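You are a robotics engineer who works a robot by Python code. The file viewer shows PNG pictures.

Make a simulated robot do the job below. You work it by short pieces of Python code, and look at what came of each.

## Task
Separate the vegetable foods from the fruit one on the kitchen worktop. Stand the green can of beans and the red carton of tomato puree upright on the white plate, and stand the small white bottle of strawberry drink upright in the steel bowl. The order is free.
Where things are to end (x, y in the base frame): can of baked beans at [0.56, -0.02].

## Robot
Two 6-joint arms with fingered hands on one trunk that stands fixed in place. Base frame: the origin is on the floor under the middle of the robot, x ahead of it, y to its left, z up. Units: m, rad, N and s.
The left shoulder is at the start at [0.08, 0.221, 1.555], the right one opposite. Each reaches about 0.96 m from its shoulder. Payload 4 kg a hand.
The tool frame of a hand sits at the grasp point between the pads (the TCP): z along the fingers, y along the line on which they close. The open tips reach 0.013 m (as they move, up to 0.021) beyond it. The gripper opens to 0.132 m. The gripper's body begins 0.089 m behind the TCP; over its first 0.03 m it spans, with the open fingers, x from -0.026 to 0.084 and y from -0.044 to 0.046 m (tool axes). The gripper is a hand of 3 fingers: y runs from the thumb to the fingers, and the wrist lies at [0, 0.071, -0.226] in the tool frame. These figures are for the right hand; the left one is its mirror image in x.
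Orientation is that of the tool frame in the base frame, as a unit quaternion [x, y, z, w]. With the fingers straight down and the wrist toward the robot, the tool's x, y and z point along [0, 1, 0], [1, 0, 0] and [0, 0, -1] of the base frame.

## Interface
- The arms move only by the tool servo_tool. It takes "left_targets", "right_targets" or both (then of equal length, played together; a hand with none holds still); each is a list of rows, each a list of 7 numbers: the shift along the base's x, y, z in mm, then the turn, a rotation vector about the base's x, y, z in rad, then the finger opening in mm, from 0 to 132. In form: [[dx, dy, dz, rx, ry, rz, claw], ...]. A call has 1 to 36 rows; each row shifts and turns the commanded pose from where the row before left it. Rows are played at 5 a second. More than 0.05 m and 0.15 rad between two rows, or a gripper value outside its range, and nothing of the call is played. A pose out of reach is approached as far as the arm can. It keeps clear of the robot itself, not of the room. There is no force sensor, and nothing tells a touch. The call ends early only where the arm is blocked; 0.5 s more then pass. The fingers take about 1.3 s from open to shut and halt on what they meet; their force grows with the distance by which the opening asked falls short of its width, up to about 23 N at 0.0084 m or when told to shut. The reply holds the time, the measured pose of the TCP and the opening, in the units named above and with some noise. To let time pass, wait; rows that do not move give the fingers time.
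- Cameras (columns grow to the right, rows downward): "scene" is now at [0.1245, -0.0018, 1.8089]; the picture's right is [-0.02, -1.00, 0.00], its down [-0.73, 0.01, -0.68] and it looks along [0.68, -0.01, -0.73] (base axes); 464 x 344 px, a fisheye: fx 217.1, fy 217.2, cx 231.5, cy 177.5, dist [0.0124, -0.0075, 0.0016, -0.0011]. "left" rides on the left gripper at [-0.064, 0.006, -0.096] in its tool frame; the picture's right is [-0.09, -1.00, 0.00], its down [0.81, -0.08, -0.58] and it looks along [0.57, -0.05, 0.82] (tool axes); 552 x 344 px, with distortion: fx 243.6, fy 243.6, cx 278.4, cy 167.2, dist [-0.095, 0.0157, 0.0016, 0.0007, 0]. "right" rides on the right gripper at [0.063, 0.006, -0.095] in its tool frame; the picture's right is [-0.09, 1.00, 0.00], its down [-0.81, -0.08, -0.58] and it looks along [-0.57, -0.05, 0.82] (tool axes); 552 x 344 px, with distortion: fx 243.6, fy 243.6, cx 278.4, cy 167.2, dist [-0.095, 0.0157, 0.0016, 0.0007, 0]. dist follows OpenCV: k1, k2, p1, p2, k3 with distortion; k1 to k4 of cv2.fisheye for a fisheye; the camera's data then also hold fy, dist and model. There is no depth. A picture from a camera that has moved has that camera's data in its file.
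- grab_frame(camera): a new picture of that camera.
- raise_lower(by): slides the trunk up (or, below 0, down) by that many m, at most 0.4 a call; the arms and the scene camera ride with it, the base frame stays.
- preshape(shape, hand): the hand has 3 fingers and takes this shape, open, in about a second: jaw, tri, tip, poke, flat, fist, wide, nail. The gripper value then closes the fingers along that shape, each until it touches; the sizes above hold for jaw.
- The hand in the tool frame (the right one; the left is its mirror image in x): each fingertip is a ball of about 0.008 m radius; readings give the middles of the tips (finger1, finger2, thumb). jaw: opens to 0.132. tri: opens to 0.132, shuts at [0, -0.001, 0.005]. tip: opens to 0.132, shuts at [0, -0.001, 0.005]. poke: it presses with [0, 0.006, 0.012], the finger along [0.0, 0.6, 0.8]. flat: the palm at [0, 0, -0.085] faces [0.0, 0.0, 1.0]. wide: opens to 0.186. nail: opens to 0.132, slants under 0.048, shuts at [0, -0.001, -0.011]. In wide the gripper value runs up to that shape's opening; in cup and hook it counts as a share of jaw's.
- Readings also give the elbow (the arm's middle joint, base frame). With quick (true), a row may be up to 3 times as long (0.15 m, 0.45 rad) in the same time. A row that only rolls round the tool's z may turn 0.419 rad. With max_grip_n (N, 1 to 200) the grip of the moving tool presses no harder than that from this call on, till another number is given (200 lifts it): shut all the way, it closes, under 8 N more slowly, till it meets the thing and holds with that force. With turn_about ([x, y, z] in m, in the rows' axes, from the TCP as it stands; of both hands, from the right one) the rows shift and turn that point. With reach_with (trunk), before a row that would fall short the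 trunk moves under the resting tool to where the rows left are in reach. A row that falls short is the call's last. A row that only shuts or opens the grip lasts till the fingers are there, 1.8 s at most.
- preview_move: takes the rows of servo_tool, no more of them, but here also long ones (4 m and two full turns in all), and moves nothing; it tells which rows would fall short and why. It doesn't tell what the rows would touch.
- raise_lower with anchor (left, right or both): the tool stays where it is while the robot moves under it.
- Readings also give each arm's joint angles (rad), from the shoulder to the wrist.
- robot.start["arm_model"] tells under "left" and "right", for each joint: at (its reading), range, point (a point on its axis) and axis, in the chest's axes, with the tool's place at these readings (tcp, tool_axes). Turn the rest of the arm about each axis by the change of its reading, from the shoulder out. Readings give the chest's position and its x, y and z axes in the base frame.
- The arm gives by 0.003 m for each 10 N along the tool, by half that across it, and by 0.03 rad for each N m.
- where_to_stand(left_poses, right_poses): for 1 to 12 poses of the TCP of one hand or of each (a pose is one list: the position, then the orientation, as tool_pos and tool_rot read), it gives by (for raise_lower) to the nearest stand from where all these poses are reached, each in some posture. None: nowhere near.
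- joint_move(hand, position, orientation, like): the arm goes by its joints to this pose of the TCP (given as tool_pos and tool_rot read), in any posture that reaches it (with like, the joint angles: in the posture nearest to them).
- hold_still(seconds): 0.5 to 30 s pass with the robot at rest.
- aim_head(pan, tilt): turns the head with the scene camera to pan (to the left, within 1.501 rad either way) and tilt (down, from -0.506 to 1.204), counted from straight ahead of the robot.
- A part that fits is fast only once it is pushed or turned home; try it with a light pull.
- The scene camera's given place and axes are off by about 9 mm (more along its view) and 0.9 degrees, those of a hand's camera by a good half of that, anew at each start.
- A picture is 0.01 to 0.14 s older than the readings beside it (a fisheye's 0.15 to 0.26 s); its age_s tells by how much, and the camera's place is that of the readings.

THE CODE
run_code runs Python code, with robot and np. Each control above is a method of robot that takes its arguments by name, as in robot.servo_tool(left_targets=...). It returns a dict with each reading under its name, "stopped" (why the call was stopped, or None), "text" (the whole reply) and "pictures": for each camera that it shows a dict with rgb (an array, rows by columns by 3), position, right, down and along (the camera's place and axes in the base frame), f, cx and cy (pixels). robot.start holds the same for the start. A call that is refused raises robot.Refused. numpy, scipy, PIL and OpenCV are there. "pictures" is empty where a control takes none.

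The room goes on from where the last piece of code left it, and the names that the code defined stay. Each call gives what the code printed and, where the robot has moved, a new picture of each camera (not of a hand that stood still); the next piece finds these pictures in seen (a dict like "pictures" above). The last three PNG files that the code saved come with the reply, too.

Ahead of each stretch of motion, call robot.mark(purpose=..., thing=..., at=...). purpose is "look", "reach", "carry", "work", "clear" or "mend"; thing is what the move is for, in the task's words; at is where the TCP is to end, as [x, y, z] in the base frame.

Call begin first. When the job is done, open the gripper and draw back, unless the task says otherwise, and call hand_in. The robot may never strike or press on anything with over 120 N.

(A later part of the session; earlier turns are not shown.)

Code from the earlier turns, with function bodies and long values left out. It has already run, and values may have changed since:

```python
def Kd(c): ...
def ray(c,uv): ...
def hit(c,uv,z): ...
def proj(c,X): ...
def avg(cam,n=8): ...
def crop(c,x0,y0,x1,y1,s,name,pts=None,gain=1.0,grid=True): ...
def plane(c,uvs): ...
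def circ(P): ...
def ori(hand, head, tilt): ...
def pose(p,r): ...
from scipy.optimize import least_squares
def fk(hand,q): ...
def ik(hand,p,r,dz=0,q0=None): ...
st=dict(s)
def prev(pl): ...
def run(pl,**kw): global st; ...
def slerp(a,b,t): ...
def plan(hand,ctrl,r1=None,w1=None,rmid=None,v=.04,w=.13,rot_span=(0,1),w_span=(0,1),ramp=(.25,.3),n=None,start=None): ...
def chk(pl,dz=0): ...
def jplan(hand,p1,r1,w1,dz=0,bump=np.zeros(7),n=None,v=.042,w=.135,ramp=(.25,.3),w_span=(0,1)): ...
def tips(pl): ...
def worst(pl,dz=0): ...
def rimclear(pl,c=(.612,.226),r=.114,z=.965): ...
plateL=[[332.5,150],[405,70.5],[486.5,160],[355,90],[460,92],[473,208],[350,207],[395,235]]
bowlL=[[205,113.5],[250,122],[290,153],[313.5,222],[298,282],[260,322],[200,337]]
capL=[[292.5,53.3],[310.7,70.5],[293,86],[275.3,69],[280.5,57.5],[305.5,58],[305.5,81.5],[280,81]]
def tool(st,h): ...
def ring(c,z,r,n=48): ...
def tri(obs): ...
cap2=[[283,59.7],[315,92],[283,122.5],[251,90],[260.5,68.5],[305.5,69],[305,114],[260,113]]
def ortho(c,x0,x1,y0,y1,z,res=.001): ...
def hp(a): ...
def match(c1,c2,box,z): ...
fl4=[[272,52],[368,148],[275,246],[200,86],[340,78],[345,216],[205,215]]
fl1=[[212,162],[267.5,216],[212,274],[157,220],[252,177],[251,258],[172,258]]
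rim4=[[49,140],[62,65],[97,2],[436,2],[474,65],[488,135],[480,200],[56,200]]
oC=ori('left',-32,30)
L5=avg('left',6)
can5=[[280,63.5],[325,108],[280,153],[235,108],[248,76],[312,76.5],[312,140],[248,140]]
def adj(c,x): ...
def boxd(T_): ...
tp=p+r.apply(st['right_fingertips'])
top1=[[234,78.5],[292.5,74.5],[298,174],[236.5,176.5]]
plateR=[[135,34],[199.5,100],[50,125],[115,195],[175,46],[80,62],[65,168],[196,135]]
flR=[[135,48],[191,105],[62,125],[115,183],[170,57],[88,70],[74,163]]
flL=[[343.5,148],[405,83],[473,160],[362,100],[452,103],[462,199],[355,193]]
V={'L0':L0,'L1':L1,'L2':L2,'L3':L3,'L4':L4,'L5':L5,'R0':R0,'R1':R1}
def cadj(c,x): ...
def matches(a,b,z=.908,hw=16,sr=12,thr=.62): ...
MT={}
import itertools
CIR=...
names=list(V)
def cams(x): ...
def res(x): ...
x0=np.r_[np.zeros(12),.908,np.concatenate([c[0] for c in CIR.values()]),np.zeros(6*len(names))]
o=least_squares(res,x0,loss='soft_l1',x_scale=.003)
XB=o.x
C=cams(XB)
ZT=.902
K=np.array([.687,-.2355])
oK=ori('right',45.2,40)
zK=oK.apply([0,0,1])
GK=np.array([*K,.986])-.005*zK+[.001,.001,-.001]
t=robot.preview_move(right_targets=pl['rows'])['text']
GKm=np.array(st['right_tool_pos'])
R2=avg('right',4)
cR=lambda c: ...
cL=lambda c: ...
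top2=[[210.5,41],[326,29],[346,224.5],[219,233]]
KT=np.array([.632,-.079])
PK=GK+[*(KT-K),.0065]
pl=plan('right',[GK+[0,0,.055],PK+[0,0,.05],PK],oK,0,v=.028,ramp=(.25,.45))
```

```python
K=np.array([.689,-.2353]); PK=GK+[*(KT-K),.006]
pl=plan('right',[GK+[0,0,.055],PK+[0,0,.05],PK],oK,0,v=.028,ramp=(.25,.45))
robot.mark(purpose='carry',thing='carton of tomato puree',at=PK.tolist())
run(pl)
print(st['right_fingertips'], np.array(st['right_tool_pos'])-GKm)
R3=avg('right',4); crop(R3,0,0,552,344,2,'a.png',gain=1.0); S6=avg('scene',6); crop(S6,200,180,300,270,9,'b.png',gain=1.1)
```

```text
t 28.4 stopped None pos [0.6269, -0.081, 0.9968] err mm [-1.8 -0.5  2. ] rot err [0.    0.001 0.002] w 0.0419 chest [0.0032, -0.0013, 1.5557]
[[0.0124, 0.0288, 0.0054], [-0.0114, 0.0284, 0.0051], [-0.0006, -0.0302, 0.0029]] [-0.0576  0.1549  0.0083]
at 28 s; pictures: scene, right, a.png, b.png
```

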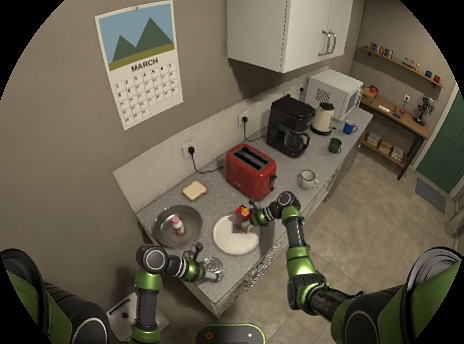

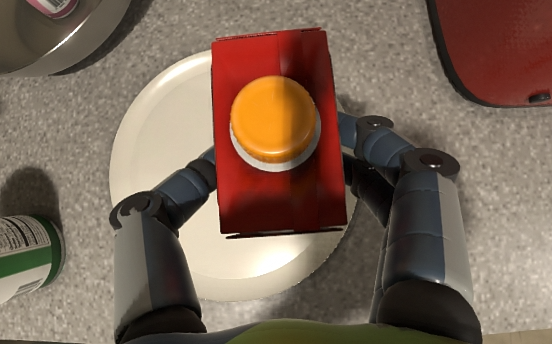

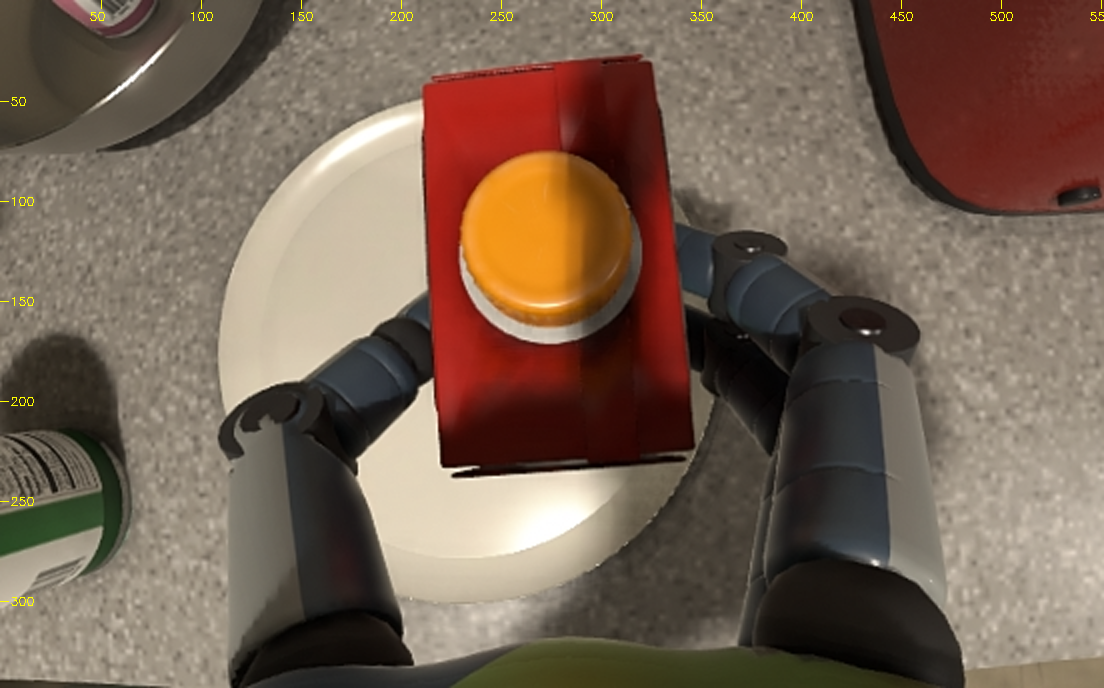

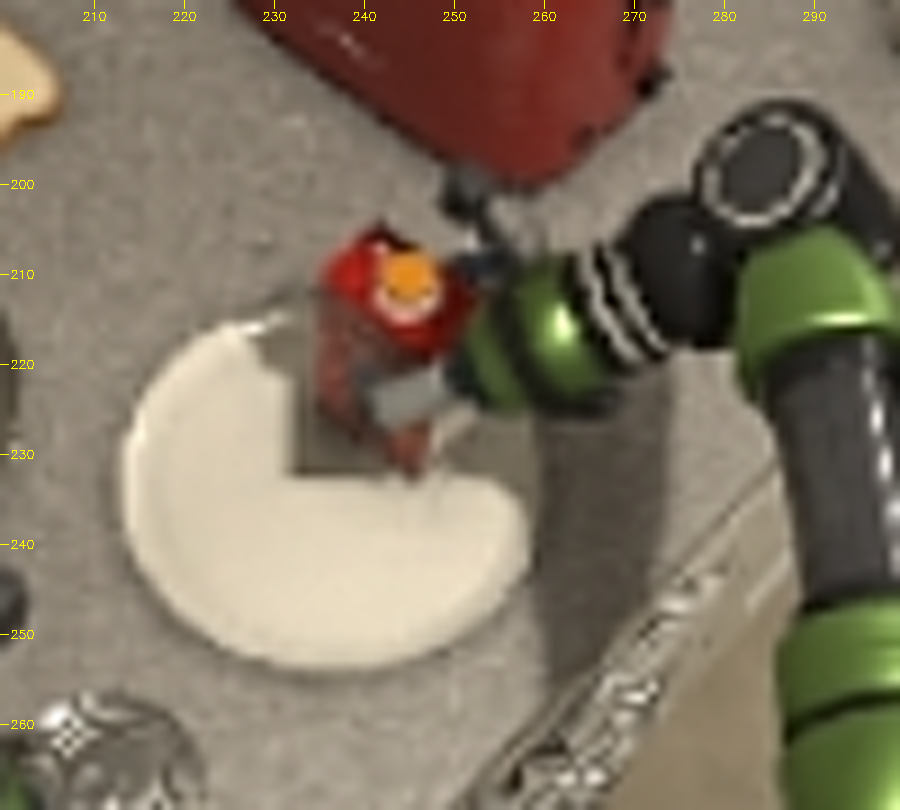

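```python
fl3=[[130,160],[150,114],[190,85],[225,278],[270,269],[310,243]]
for z in (.905,.909,.913): print(z,circ(hit(cR(R3),fl3,z)))
oE=ori('right',25,40); HE=np.array([.555,-.28,1.09])
pl=plan('right',[PK-.11*zK+[0,0,.005],HE],oE,80,start=(PK,oK,72.),v=.036,rot_span=(.3,1))
pl['rows']=[[0,0,0,0,0,0,52.],[0,0,0,0,0,0,72.]]+pl['rows']
print(pl['P'].round(3)); t=robot.preview_move(right_targets=pl['rows'])['text']; print(t); assert 'every row is in reach' in t
K=KT.copy(); cl=[boxd(p+r.apply([[.012,w/2000+.009,.005],[-.012,w/2000+.009,.005],[0,-w/2000-.009,.004]])) for p,r,w in zip(pl['P'],pl['R'],pl['W'])]
print(np.round(cl,3)); assert min(cl)>.008
robot.mark(purpose='clear',thing='carton of tomato puree',at=HE.tolist())
run(pl)
R4=avg('right',4); crop(R4,0,0,552,344,2,'a.png',gain=1.0); S7=avg('scene',6); crop(S7,200,180,300,270,9,'b.png',gain=1.1); L6=avg('left',6)
```

```text
0.905 (array([ 0.59  , -0.0429]), 0.0928)
0.909 (array([ 0.5906, -0.0439]), 0.091)
0.913 (array([ 0.5911, -0.045 ]), 0.0893)
[[ 0.629 -0.08   0.995]
 [ 0.626 -0.084  1.   ]
 [ 0.617 -0.094  1.015]
 [ 0.604 -0.114  1.036]
 [ 0.592 -0.14   1.055]
 [ 0.581 -0.168  1.069]
 [ 0.572 -0.199  1.079]
 [ 0.564 -0.231  1.085]
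 [ 0.559 -0.258  1.089]
 [ 0.556 -0.275  1.09 ]
 [ 0.555 -0.28   1.09 ]]
every row is in reach
right fingertips at the last pose, as now bent (base frame): [[0.577, -0.3, 1.094], [0.56, -0.308, 1.079], [0.543, -0.252, 1.088]]
[0.012 0.012 0.013 0.01  0.026 0.054 0.08  0.106 0.126 0.138 0.142]
t 32.4 stopped None pos [0.5533, -0.2797, 1.0921] err mm [-1.7  0.3  2.1] rot err [-0.003  0.001  0.003] w 0.0805 chest [0.0031, -0.0009, 1.556]
at 32 s; pictures: scene, right, a.png, b.png
```

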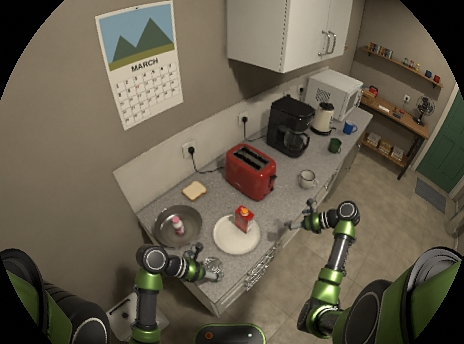

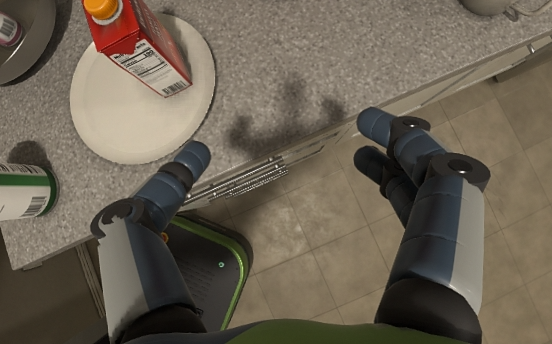

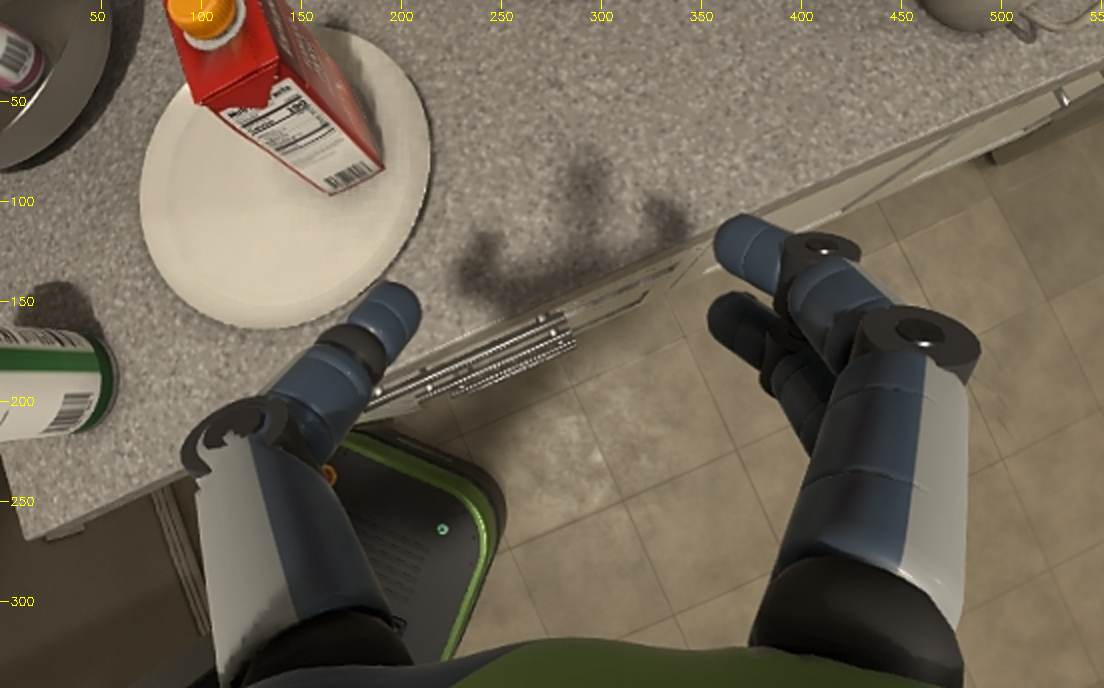

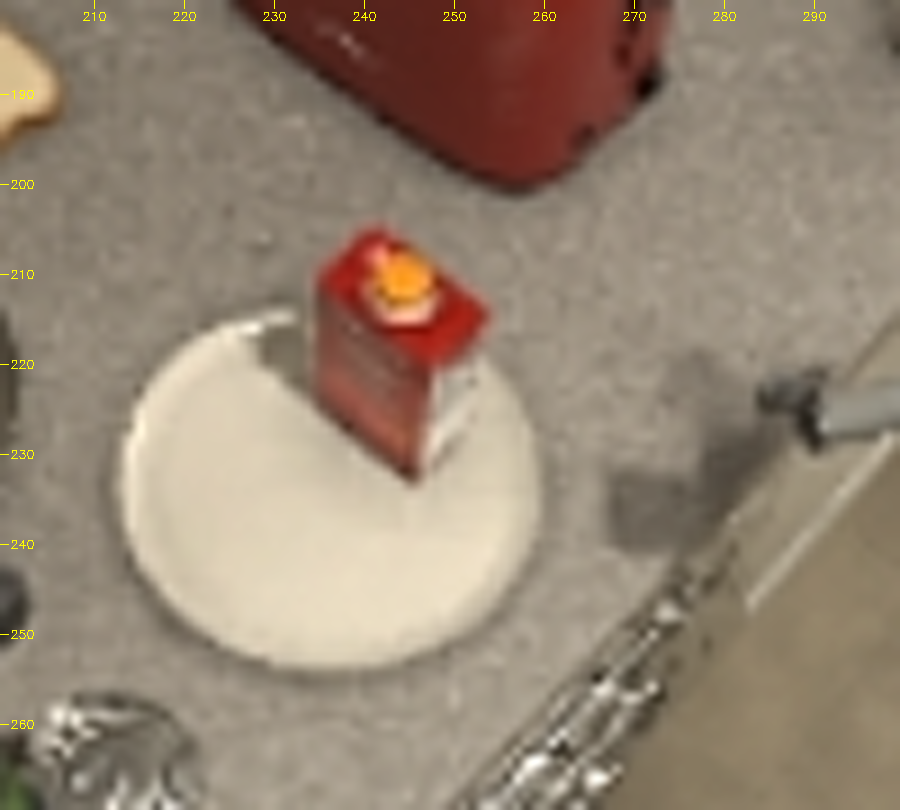

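```python
print('carton foot',hit(cR(R4),[[165,97],[191.5,83]],.909).round(4).tolist(), 'can foot R4',circ(hit(cR(R4),[[59,185],[56,172],[48,165],[56,200],[48,211]],ZT)))
print('can',circ(hit(cL(L6),can5,1.012)), np.abs(L6['rgb'][60:155,230:330].astype(float)-L5['rgb'][60:155,230:330]).mean())
CN=np.array([.397,.0565]); zC=oC.apply([0,0,1])
GC=np.array([*CN,.972])-.005*zC+[.0015,-.0005,-.001]
pl=plan('left',[GC+[-.012,.008,.06],GC],oC,104,v=.025,ramp=(.25,.45),w_span=(.6,1))
pl['rows']+=[[0,0,0,0,0,0,104],[0,0,0,0,0,0,0]]; pl['end']=(GC,oC,0.)
t=robot.preview_move(left_targets=pl['rows'])['text']; print(t); assert 'every row is in reach' in t
robot.mark(purpose='reach',thing='can of beans',at=GC.tolist())
run(pl,max_grip_n=23)
print(st['left_fingertips']); GCm=np.array(st['left_tool_pos'])
L7=avg('left',4); crop(L7,0,0,552,344,2,'a.png',gain=1.1)
```

```text
carton foot [[0.5918, -0.0861, 0.909], [0.6222, -0.1141, 0.909]] can foot R4 (array([0.3996, 0.0597]), 0.0386)
can (array([0.3979, 0.0573]), 0.0366) 19.65722807017544
every row is in reach
left fingertips at the last pose, as now bent (base frame): [[0.439, 0.105, 0.978], [0.422, 0.116, 0.966], [0.362, 0.001, 0.973]]
t 38.7 stopped None pos [0.3928, 0.0566, 0.9763] err mm [-3.6 -0.7  1. ] rot err [0.001 0.002 0.001] w 0.0001 chest [0.0031, -0.001, 1.556]
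[[-0.0124, 0.0037, 0.0048], [0.012, 0.0057, 0.0037], [-0.0006, -0.0015, 0.002]]
at 39 s; pictures: scene, left, a.png
```

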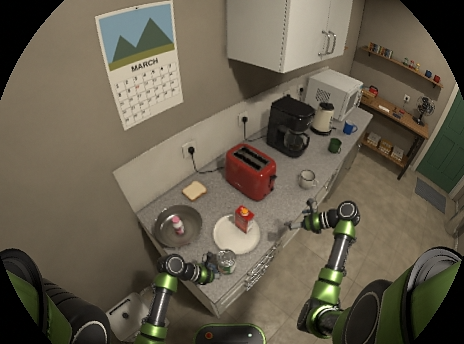

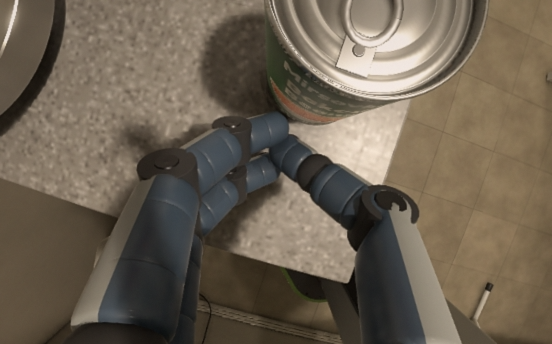

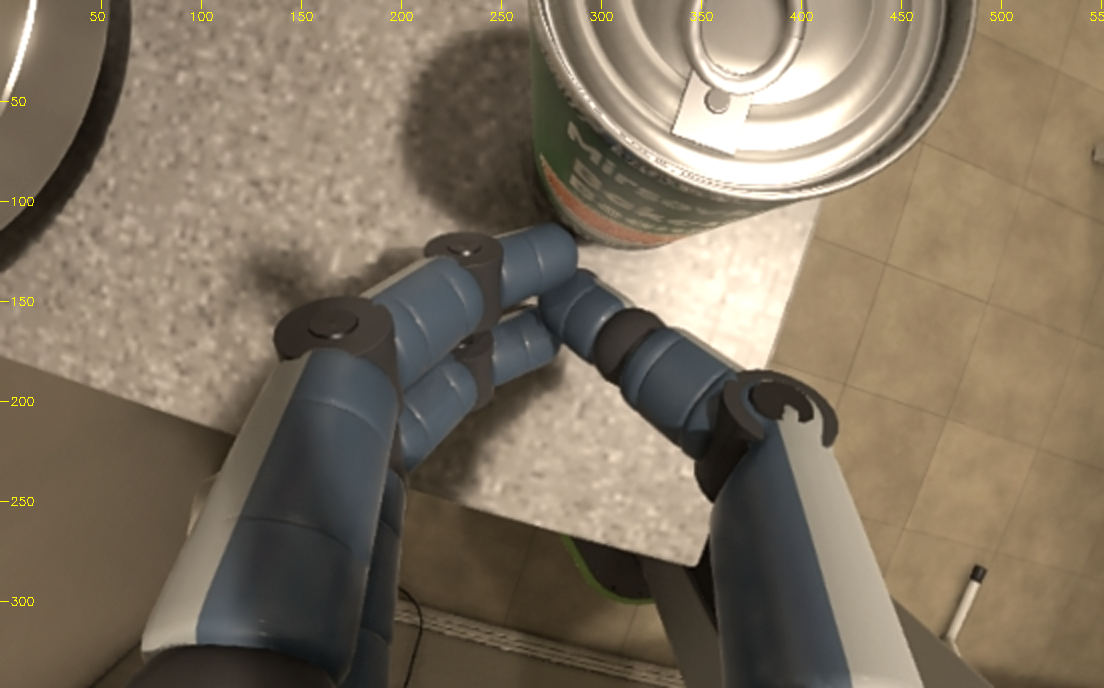

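```python
L7=avg('left',6); S8=avg('scene',8); R5=avg('right',6)
crop(L7,240,0,510,140,4,'a.png',gain=1.0); crop(L6,210,40,350,180,6,'b.png',pts=proj(cL(L6),ring([.3979,.0573],1.012,.0366))); crop(R5,0,100,140,280,6,'c.png',gain=1.2)
rim7=[[266,3],[280,40],[310,73],[345,94],[385,100],[425,92],[462,68],[483,35],[487,5]]
for z in (1.005,1.01,1.015,1.02): print(z,circ(hit(cL(L7),rim7,z)))
print('foot',circ(hit(cL(L7),[[280,112],[298,121],[318,124],[335,121]],ZT)))
for head in (10,0,-15,-30):
  for t in (0,8):
    o=ori('left',head,t)
    print(head,t,[(round(float(ik('left',p,o)[1]),4),ik('left',p,o)[0][[3,5]].round(2).tolist()) for p in ([.42,.01,1.06],[.42,.01,.97],[.56,-.02,1.03],[.56,-.02,.98],[.54,.0,1.09])])
```

```text
1.005 (array([ 0.4341, -0.0017]), 0.0412)
1.01 (array([0.4322, 0.002 ]), 0.0387)
1.015 (array([0.4303, 0.0057]), 0.0362)
1.02 (array([0.4283, 0.0094]), 0.0337)
foot (array([ 0.4405, -0.0013]), 0.0469)
10 0 [(0.0, [2.02, -1.56]), (0.0, [1.8, -1.34]), (0.0, [1.48, -1.44]), (0.0, [1.35, -1.32]), (0.0, [1.7, -1.61])]
10 8 [(0.0, [2.08, -1.45]), (0.0, [1.86, -1.22]), (0.0, [1.58, -1.35]), (0.0, [1.45, -1.23]), (0.0, [1.8, -1.52])]
0 0 [(0.0, [1.99, -1.66]), (0.0, [1.77, -1.45]), (0.0, [1.43, -1.53]), (0.0, [1.3, -1.42]), (0.0, [1.66, -1.7])]
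0 8 [(0.0, [2.06, -1.55]), (0.0, [1.84, -1.33]), (0.0, [1.55, -1.44]), (0.0, [1.41, -1.33]), (0.0, [1.77, -1.61])]
-15 0 [(0.0, [1.93, -1.81]), (0.0, [1.71, -1.61]), (0.0, [1.36, -1.67]), (0.0, [1.21, -1.56]), (0.0, [1.59, -1.84])]
-15 8 [(0.0, [2.02, -1.71]), (0.0, [1.8, -1.5]), (0.0, [1.48, -1.59]), (0.0, [1.35, -1.48]), (0.0, [1.71, -1.76])]
-30 0 [(0.0, [1.88, -1.97]), (0.0, [1.66, -1.78]), (0.0, [1.27, -1.82]), (0.0, [1.12, -1.7]), (0.0, [1.52, -1.98])]
-30 8 [(0.0, [1.97, -1.87]), (0.0, [1.75, -1.68]), (0.0, [1.4, -1.75]), (0.0, [1.26, -1.64]), (0.0, [1.64, -1.91])]
at 39 s; pictures: a.png, b.png, c.png
```

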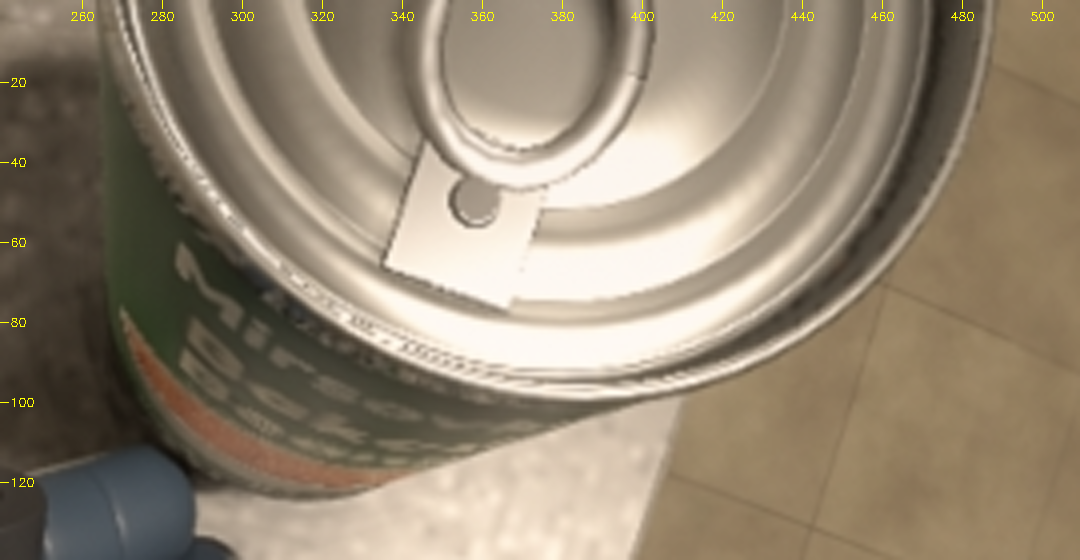

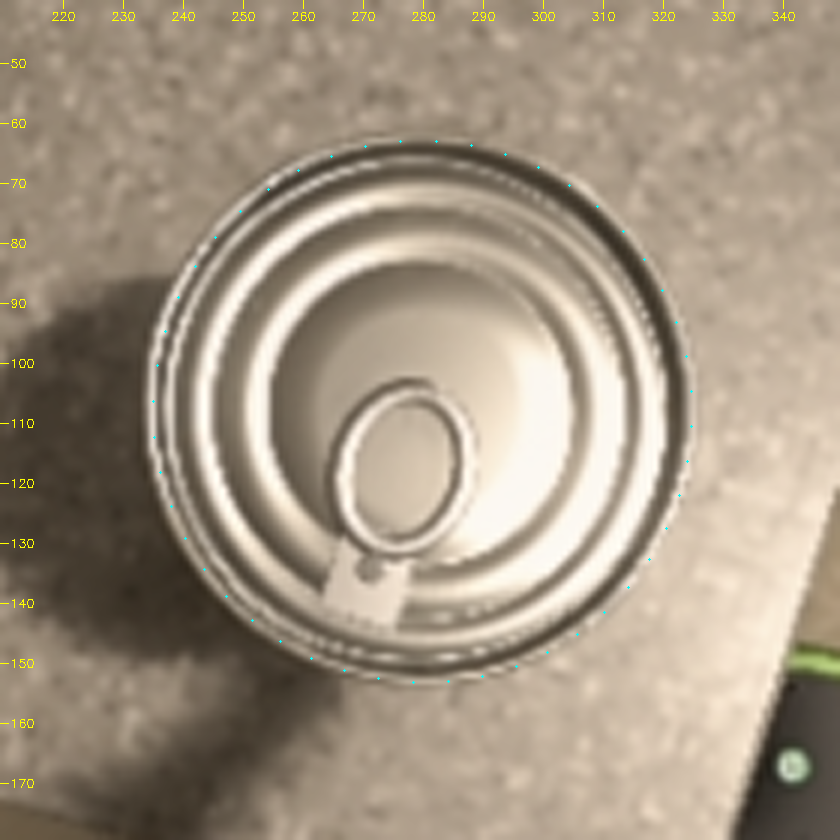

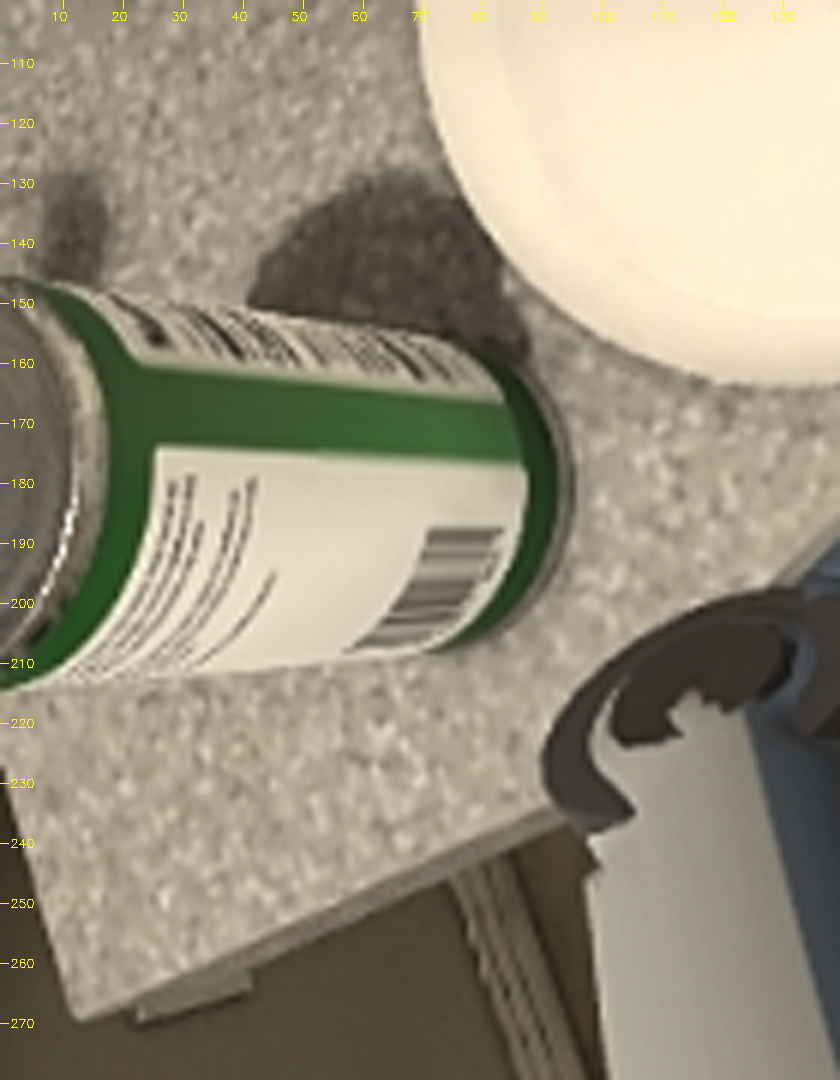

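```python
CN=np.array([.4313,.0036])
print('corner check',hit(cL(L7),[[349,282.5]],ZT).round(4),hit(cL(L5),[[323,206.5]],ZT).round(4))
print('foot R5',circ(hit(cR(R5),[[95.3,180],[93,167],[87,159],[92,194],[84,204]],ZT)))
for head in (-30,-38,-45):
  for t in (60,70):
    o=ori('left',head,t); d=np.array([np.cos(np.radians(head)),np.sin(np.radians(head))])
    print(head,t,[(round(float(ik('left',p,o)[1]),4),ik('left',p,o)[0][[1,3,5]].round(2).tolist()) for p in ([*(CN-.075*d),.98],[*(CN+.02*d),.96],[*(np.array([.56,-.02])+.02*d),1.01],[*(np.array([.56,-.02])+.02*d),.967],[.45,.07,1.07])])
oS=ori('left',-38,70); dS=np.array([np.cos(np.radians(-38)),np.sin(np.radians(-38)),0])
PS=np.array([*CN,.975])-.072*dS
pl=plan('left',[[.378,.058,.98],PS],oS,120,w=.12,w_span=(0,1),ramp=(.3,.3)); prev(pl)
def canclear(pl,c):
    out=[]
    for p,r,w in zip(pl['P'],pl['R'],pl['W']):
        g=w/2000+.009; T_=p+r.apply([[.012,g,.013],[-.012,g,.013],[0,-g,.013]]); out.append(np.linalg.norm(T_[:,:2]-c,axis=1).min()-.0453)
    return np.round(out,3)
print(canclear(pl,CN),pl['W'].round(0))
```

```text
corner check [[0.2697 0.0535 0.902 ]] [[0.2694 0.0541 0.902 ]]
foot R5 (array([0.4322, 0.0064]), 0.0394)
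-30 60 [(0.0, [-0.56, 1.87, -1.1]), (0.0, [-0.32, 1.66, -0.97]), (0.0, [-0.01, 1.52, -1.07]), (0.0, [0.02, 1.36, -1.02]), (0.0, [-0.39, 2.04, -1.38])]
-30 70 [(0.0, [-0.56, 1.75, -1.1]), (0.0, [-0.32, 1.55, -0.94]), (0.0, [-0.03, 1.44, -1.0]), (0.0, [0.01, 1.26, -0.98]), (0.0, [-0.42, 1.95, -1.33])]
-38 60 [(0.0, [-0.49, 1.83, -1.39]), (0.0, [-0.27, 1.62, -1.17]), (0.0, [0.04, 1.46, -1.24]), (0.0, [0.07, 1.3, -1.19]), (0.0, [-0.32, 1.99, -1.57])]
-38 70 [(0.0, [-0.48, 1.72, -1.4]), (0.0, [-0.27, 1.51, -1.16]), (0.0, [0.02, 1.38, -1.19]), (0.0, [0.07, 1.19, -1.16]), (0.0, [-0.35, 1.9, -1.53])]
-45 60 [(0.0, [-0.42, 1.79, -1.59]), (0.0, [-0.22, 1.58, -1.34]), (0.0, [0.09, 1.4, -1.38]), (0.0, [0.13, 1.23, -1.33]), (0.0, [-0.26, 1.94, -1.72])]
-45 70 [(0.0, [-0.41, 1.67, -1.61]), (0.0, [-0.22, 1.47, -1.33]), (0.0, [0.08, 1.31, -1.34]), (0.0, [0.13, 1.12, -1.31]), (0.0, [-0.28, 1.85, -1.69])]
9 rows; every row is in reach
left fingertips at the last pose, as now bent (base frame): [[0.382, 0.045, 0.986], [0.376, 0.052, 0.964], [0.374, 0.044, 0.975]]
[0.009 0.009 0.009 0.011 0.015 0.022 0.031 0.039 0.043 0.043] [  0.   4.  14.  32.  51.  70.  89. 106. 117. 120.]
at 39 s; pictures: scene
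```

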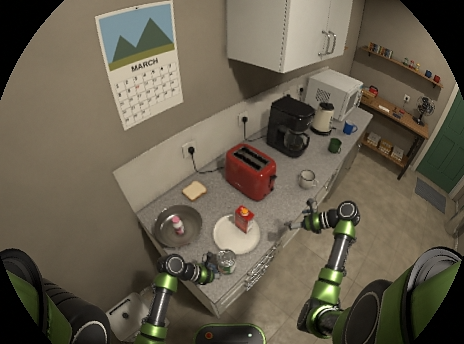

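```python
robot.mark(purpose='mend',thing='can of beans',at=PS.tolist())
run(pl)
L8=avg('left',6)
crop(L8,0,0,552,344,2,'a.png',pts=proj(cL(L8),np.r_[ring(CN,1.0125,.0373),ring(CN,ZT,.0373)]),gain=1.1); print(st['left_fingertips'])
```

```text
t 41.1 stopped None pos [0.373, 0.0476, 0.9762] err mm [-1.6 -0.3  1.2] rot err [0.    0.004 0.001] w 0.1177 chest [0.0027, -0.001, 1.556]
[[-0.0126, 0.0652, 0.0063], [0.0116, 0.0661, 0.0055], [-0.0006, -0.0685, 0.0046]]
at 41 s; pictures: scene, left, a.png
```

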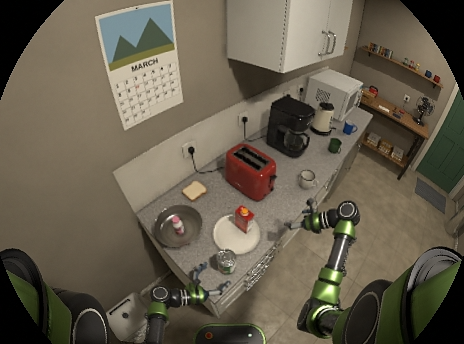

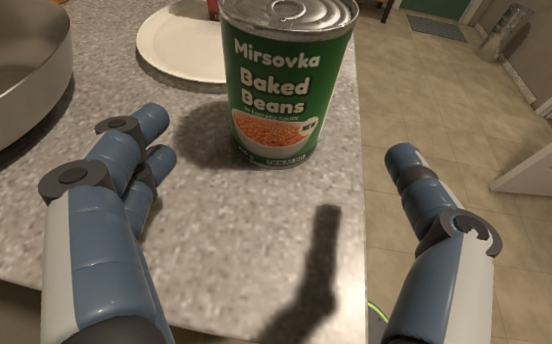

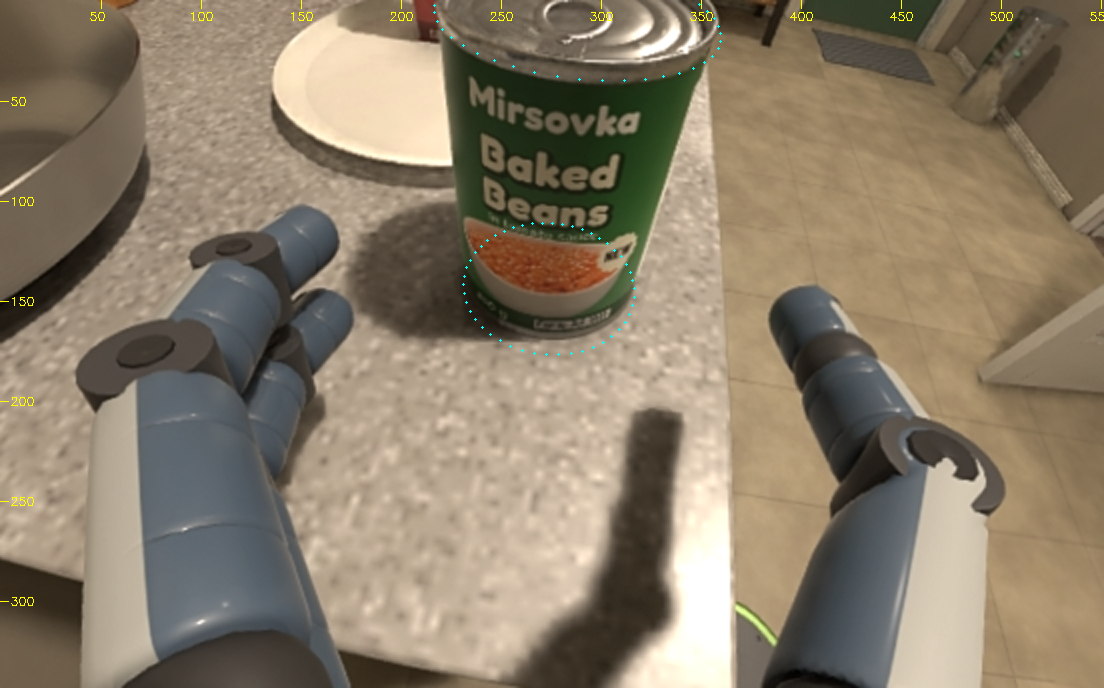

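```python
crop(L8,200,0,380,185,6,'a.png',pts=proj(L8,np.r_[ring(CN,1.0125,.0373),ring(CN,ZT,.0373)]),gain=1.4)
crop(L8,120,0,240,100,8,'b.png',pts=proj(cL(L8),np.r_[ring([.594,-.0444],.9157,.1106,120)]),gain=1.0)
p,r=tool(st,'left'); tp=p+r.apply(st['left_fingertips']); print(proj(L8,tp).round(1),proj(cL(L8),tp).round(1))
r_=robot.grab_frame(camera='left')['pictures']['left']; print(r_['position'],L8['position'],p+r.apply([-.064,.006,-.096]),L8['along'])
```

```text
[[140.  120.5]
 [147.7 164.1]
 [409.9 165.8]] [[138.7 115.6]
 [147.3 161.1]
 [419.2 162.1]]
[0.3227 0.0936 1.0686] [0.3227 0.0936 1.0686] [0.32318309 0.09432718 1.06938179] [ 0.4169 -0.3945 -0.8188]
at 41 s; pictures: a.png, b.png
```

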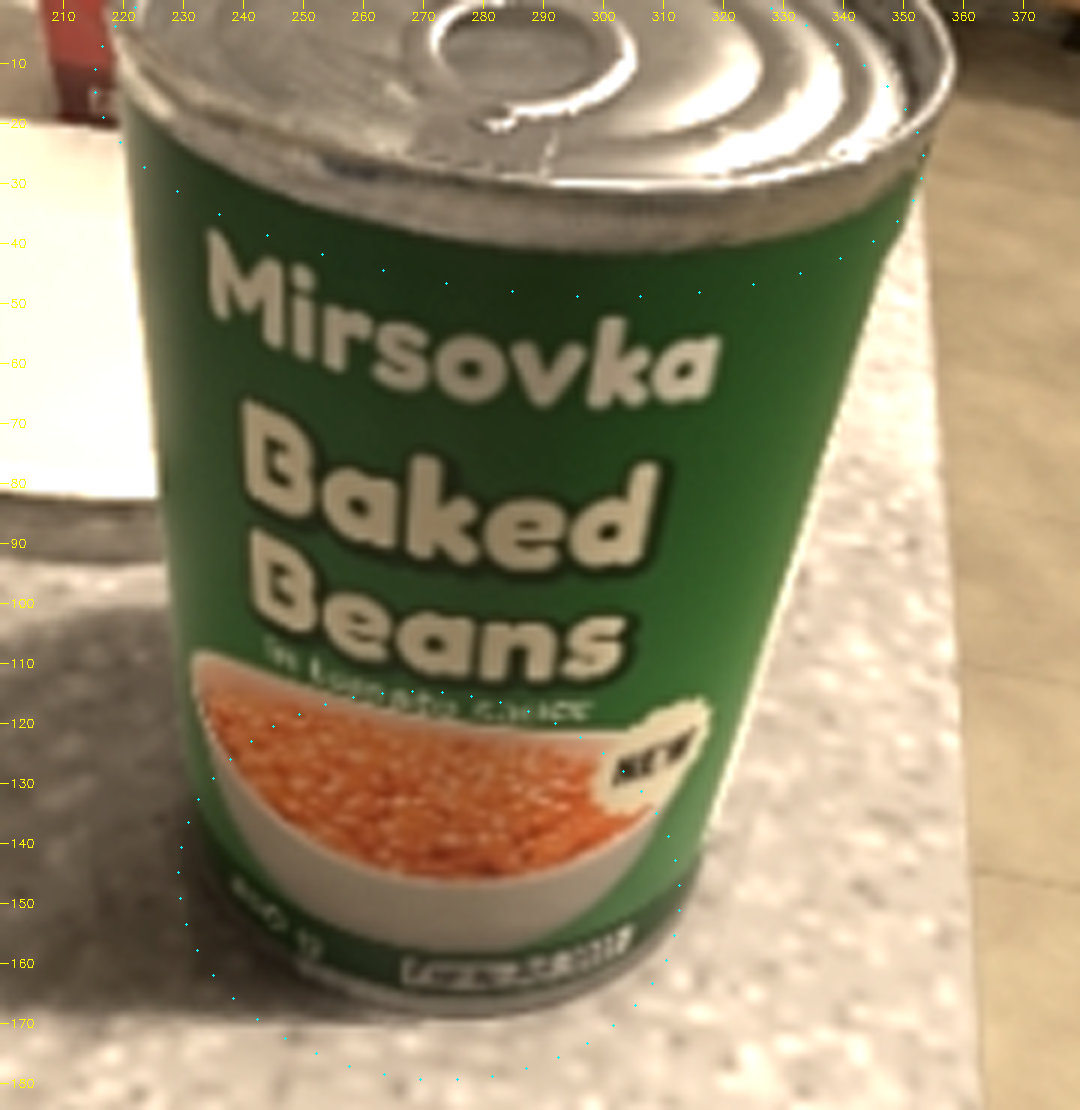

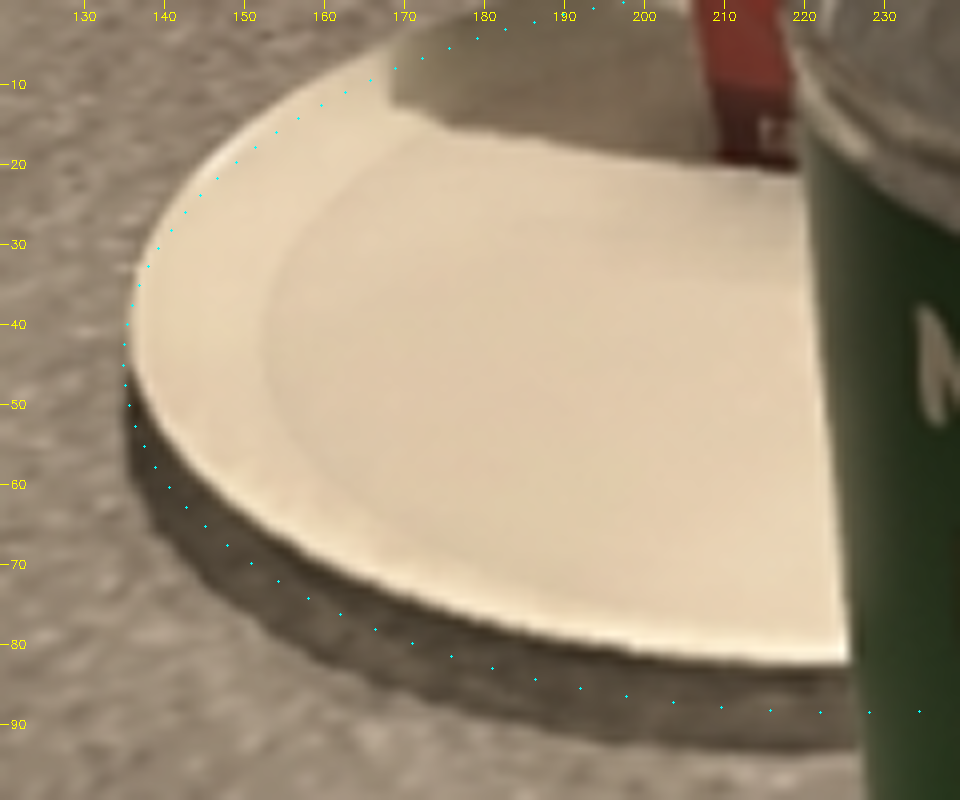

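```python
V.update({'L7':L7,'L8':L8,'R2':R2,'R3':R3,'R4':R4}); names=list(V)
for a,b in itertools.combinations(V,2):
    if (a,b) not in MT and (b in('L7','L8','R2','R3','R4')):
        m=matches(a,b,thr=.6)
        if len(m): MT[a,b]=m
print({a+b:len(v) for (a,b),v in MT.items()})
CIR['plate'][1]['L8']=[[135.6,40],[145,20],[160,9],[141,55],[160,70.5],[190,79.7],[222,82.3]]
CIR['plate'][1]['R4']=[[69.5,100],[214.5,72],[130,163.5],[178,145],[85,143],[200,38]]
CIR['plate'][1]['R3']=[[108.5,175],[128,102],[180,57],[225,300.5],[300,283],[340,235]]
CIR['pfloor'][1]['L8']=[[152.5,42],[160,25],[171,17],[160,58],[180,69]]
CIR['pfloor'][1]['R3']=fl3
CIR['can0']=([.398,.057,1.013,.037],{'L5':can5})
CIR['can']=([.431,.004,1.013,.037],{'L7':rim7,'L8':[[358.7,10],[350,22.5],[330,29.5],[305,31.5],[280,30],[255,26],[235,18],[221,8]]})
CIR['canfoot']=([.431,.004,.905,.037],{'L8':[[275,169],[250,162],[300,163],[237,151],[313,150]],'L7':[[280,112],[298,121],[318,124],[335,121]],'R4':[[95.3,180],[93,167],[87,159],[92,194],[84,204]]})
keys=list(CIR)
def res2(x):
    g=lambda n:x[13+4*keys.index(n):][:4]
    return np.r_[res(x),(g('can')[:2]-g('canfoot')[:2])/.0003,(g('can')[3]-g('canfoot')[3])/.0005,(g('canfoot')[2]-x[12])/.0007,(g('can')[2:]-g('can0')[2:])/.0003,(g('plate')[:2]-g('pfloor')[:2])/.0003]
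x0=np.r_[np.zeros(12),.908,np.concatenate([c[0] for c in CIR.values()]),np.zeros(6*len(names))]
o=least_squares(res2,x0,loss='soft_l1',x_scale=.003); XB=o.x; C=cams(XB)
print('L',XB[:6].round(4),'R',XB[6:12].round(4),'ZT',XB[12].round(4),'rms',np.sqrt((o.fun**2).mean()).round(2),np.median(np.abs(o.fun)).round(2))
for i,n in enumerate(CIR): print(n,XB[13+4*i:17+4*i].round(4))
print(dict(zip(names,(XB[13+4*len(CIR):].reshape(-1,6)*1000).round(1).tolist())))
print(proj(C['L8'],tp).round(1))
```

```text
{'L0L4': 1, 'L1L2': 25, 'L1L3': 13, 'L1L4': 3, 'L1L5': 5, 'L1R1': 17, 'L2L3': 14, 'L2L5': 9, 'L2R1': 9, 'L3R1': 3, 'L4L5': 1, 'L4R1': 1, 'L5R1': 4, 'L1L7': 4, 'L1L8': 2, 'L1R3': 11, 'L1R4': 17, 'L2L7': 2, 'L2L8': 7, 'L2R3': 3, 'L2R4': 6, 'L3L8': 5, 'L3R4': 1, 'L4L7': 2, 'L4L8': 1, 'L4R3': 3, 'L4R4': 1, 'L5L7': 8, 'L5L8': 1, 'L5R3': 8, 'L5R4': 5, 'R1R2': 10, 'R1R3': 25, 'R1R4': 27, 'L7L8': 2, 'L7R3': 5, 'L7R4': 2, 'L8R3': 1, 'L8R4': 1, 'R3R4': 14}
L [ 0.0006  0.0018 -0.0011 -0.0083 -0.0078  0.0022] R [ 0.0005  0.0033 -0.0125  0.0035 -0.0051 -0.0039] ZT 0.9081 rms 0.86 0.12
plate [ 0.593  -0.0444  0.9224  0.11  ]
pfloor [ 0.5929 -0.0446  0.9154  0.0939]
bowl [0.6087 0.2258 0.9682 0.1148]
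bfloor [0.6083 0.2242 0.9191 0.0672]
cap [0.7078 0.0922 1.0133 0.0156]
can0 [0.3961 0.0562 1.0174 0.0372]
can [0.4308 0.0029 1.0174 0.0374]
canfoot [0.431  0.003  0.9084 0.0373]
{'L0': [-0.1, 0.3, -0.1, -0.2, -0.2, -0.3], 'L1': [1.1, -0.4, 0.9, 0.9, 0.6, 0.3], 'L2': [-0.2, 1.1, -0.4, -0.9, 0.0, 0.3], 'L3': [0.0, -0.0, -0.4, -0.0, 0.2, -0.1], 'L4': [-0.2, -0.2, 0.2, 0.1, -0.7, 0.1], 'L5': [-0.0, -0.5, -0.0, 1.3, 0.3, -1.5], 'R0': [-0.0, -0.0, 0.0, -0.0, 0.0, -0.0], 'R1': [-0.1, -0.5, -0.3, 0.8, 0.4, -0.2], 'L7': [-0.1, -0.3, 0.3, -0.3, -0.0, 0.1], 'L8': [0.0, 0.8, -0.4, -1.4, -0.8, 1.2], 'R2': [-0.2, 0.0, 0.2, -0.1, -0.5, -0.1], 'R3': [-0.0, 0.3, -0.7, -1.0, -0.1, -0.7], 'R4': [0.4, 0.2, 0.6, 0.6, -0.2, 0.7]}
[[142.6 114. ]
 [150.4 157.3]
 [409.8 158. ]]
at 41 s; pictures: none, as the robot has not moved
```

```python
ZT=.908; CN=np.array([.4309,.003])
GS=np.array([*CN,.965])+.021*dS+[.001,0,-.001]
pl=plan('left',[GS],oS,112,v=.022,ramp=(.25,.45),w_span=(.5,1))
pl['rows']+=[[0,0,0,0,0,0,112],[0,0,0,0,0,0,0]]; pl['end']=(GS,oS,0.)
t=robot.preview_move(left_targets=pl['rows'])['text']; print(t); assert 'every row is in reach' in t
robot.mark(purpose='mend',thing='can of beans',at=GS.tolist())
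run(pl,max_grip_n=10)
print(st['left_fingertips']); GSm=np.array(st['left_tool_pos'])
L9=avg('left',4); R6=avg('right',4); crop(L9,0,0,552,344,2,'a.png',pts=proj(cL(L9),ring(CN,1.0174,.0373)),gain=1.1); crop(R6,0,100,140,280,6,'b.png',gain=1.2)
```

```text
every row is in reach
left fingertips at the last pose, as now bent (base frame): [[0.495, 0.036, 0.975], [0.488, 0.041, 0.952], [0.408, -0.066, 0.964]]
t 45.7 stopped None pos [0.4471, -0.0108, 0.9652] err mm [-1.3 -0.9  1.2] rot err [0.    0.004 0.001] w 0.0581 chest [0.0032, -0.0011, 1.556]
[[-0.0125, 0.0324, 0.0059], [0.0125, 0.0388, 0.0054], [-0.0008, -0.0392, 0.0032]]
at 46 s; pictures: scene, left, a.png, b.png
```

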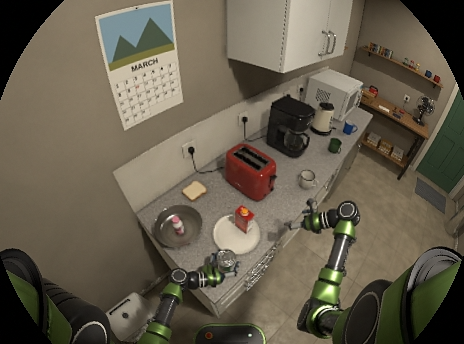

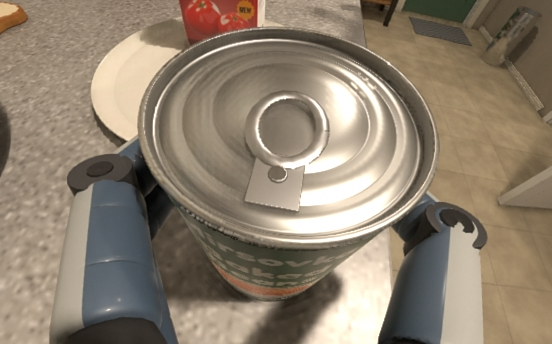

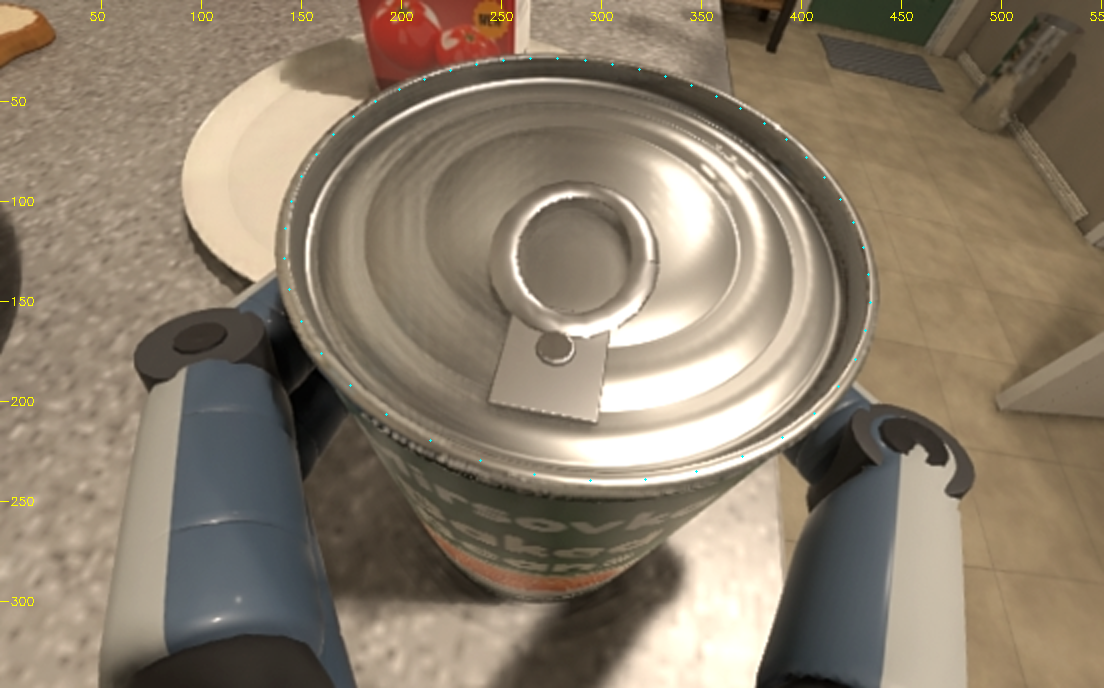

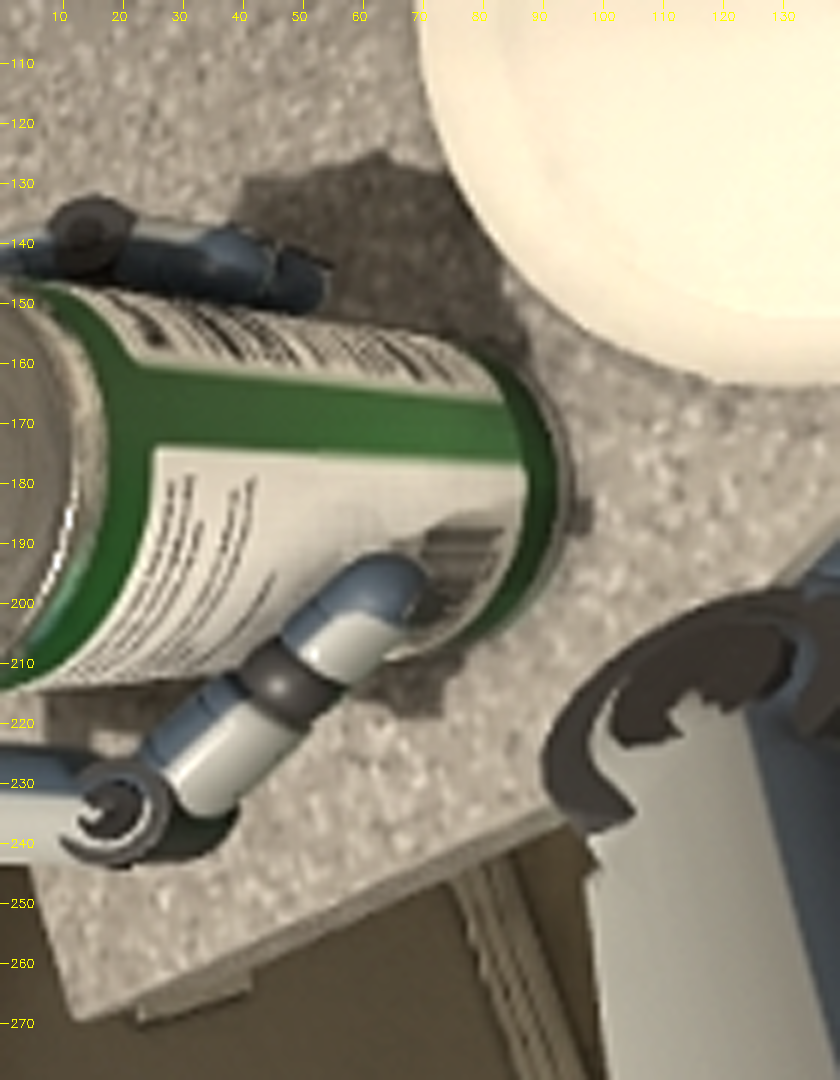

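```python
LU=GS+[.004,-.001,.04]
pl=plan('left',[GS+[0,0,.025],LU],oS,0,v=.014,ramp=(.4,.3)); pl['rows']=[[0,0,0,0,0,0,0.]]*2+pl['rows']
robot.mark(purpose='carry',thing='can of beans',at=(GS+[*(np.array([.56,-.02])-CN),.0065]).tolist())
run(pl,max_grip_n=20)
print(st['left_fingertips'])
L10=avg('left',4); R7=avg('right',4); d=np.array(st['left_tool_pos'])-GSm; print(d)
crop(L10,0,0,552,344,2,'a.png',pts=proj(cL(L10),ring(CN+d[:2],1.0174+d[2],.0373)),gain=1.1); crop(R7,0,100,140,280,6,'b.png',pts=proj(cR(R7),ring(CN+d[:2],ZT+d[2],.0373)),gain=1.2)
```

```text
t 47.5 stopped None pos [0.449, -0.0116, 1.0051] err mm [-3.4 -0.7  1.1] rot err [-0.002  0.    -0.002] w 0.0438 chest [0.0025, -0.0005, 1.555]
[[-0.0126, 0.0239, 0.0039], [0.0119, 0.031, 0.0052], [0.0001, -0.0279, 0.0015]]
[ 0.0019 -0.0008  0.0399]
at 47 s; pictures: scene, left, a.png, b.png
```

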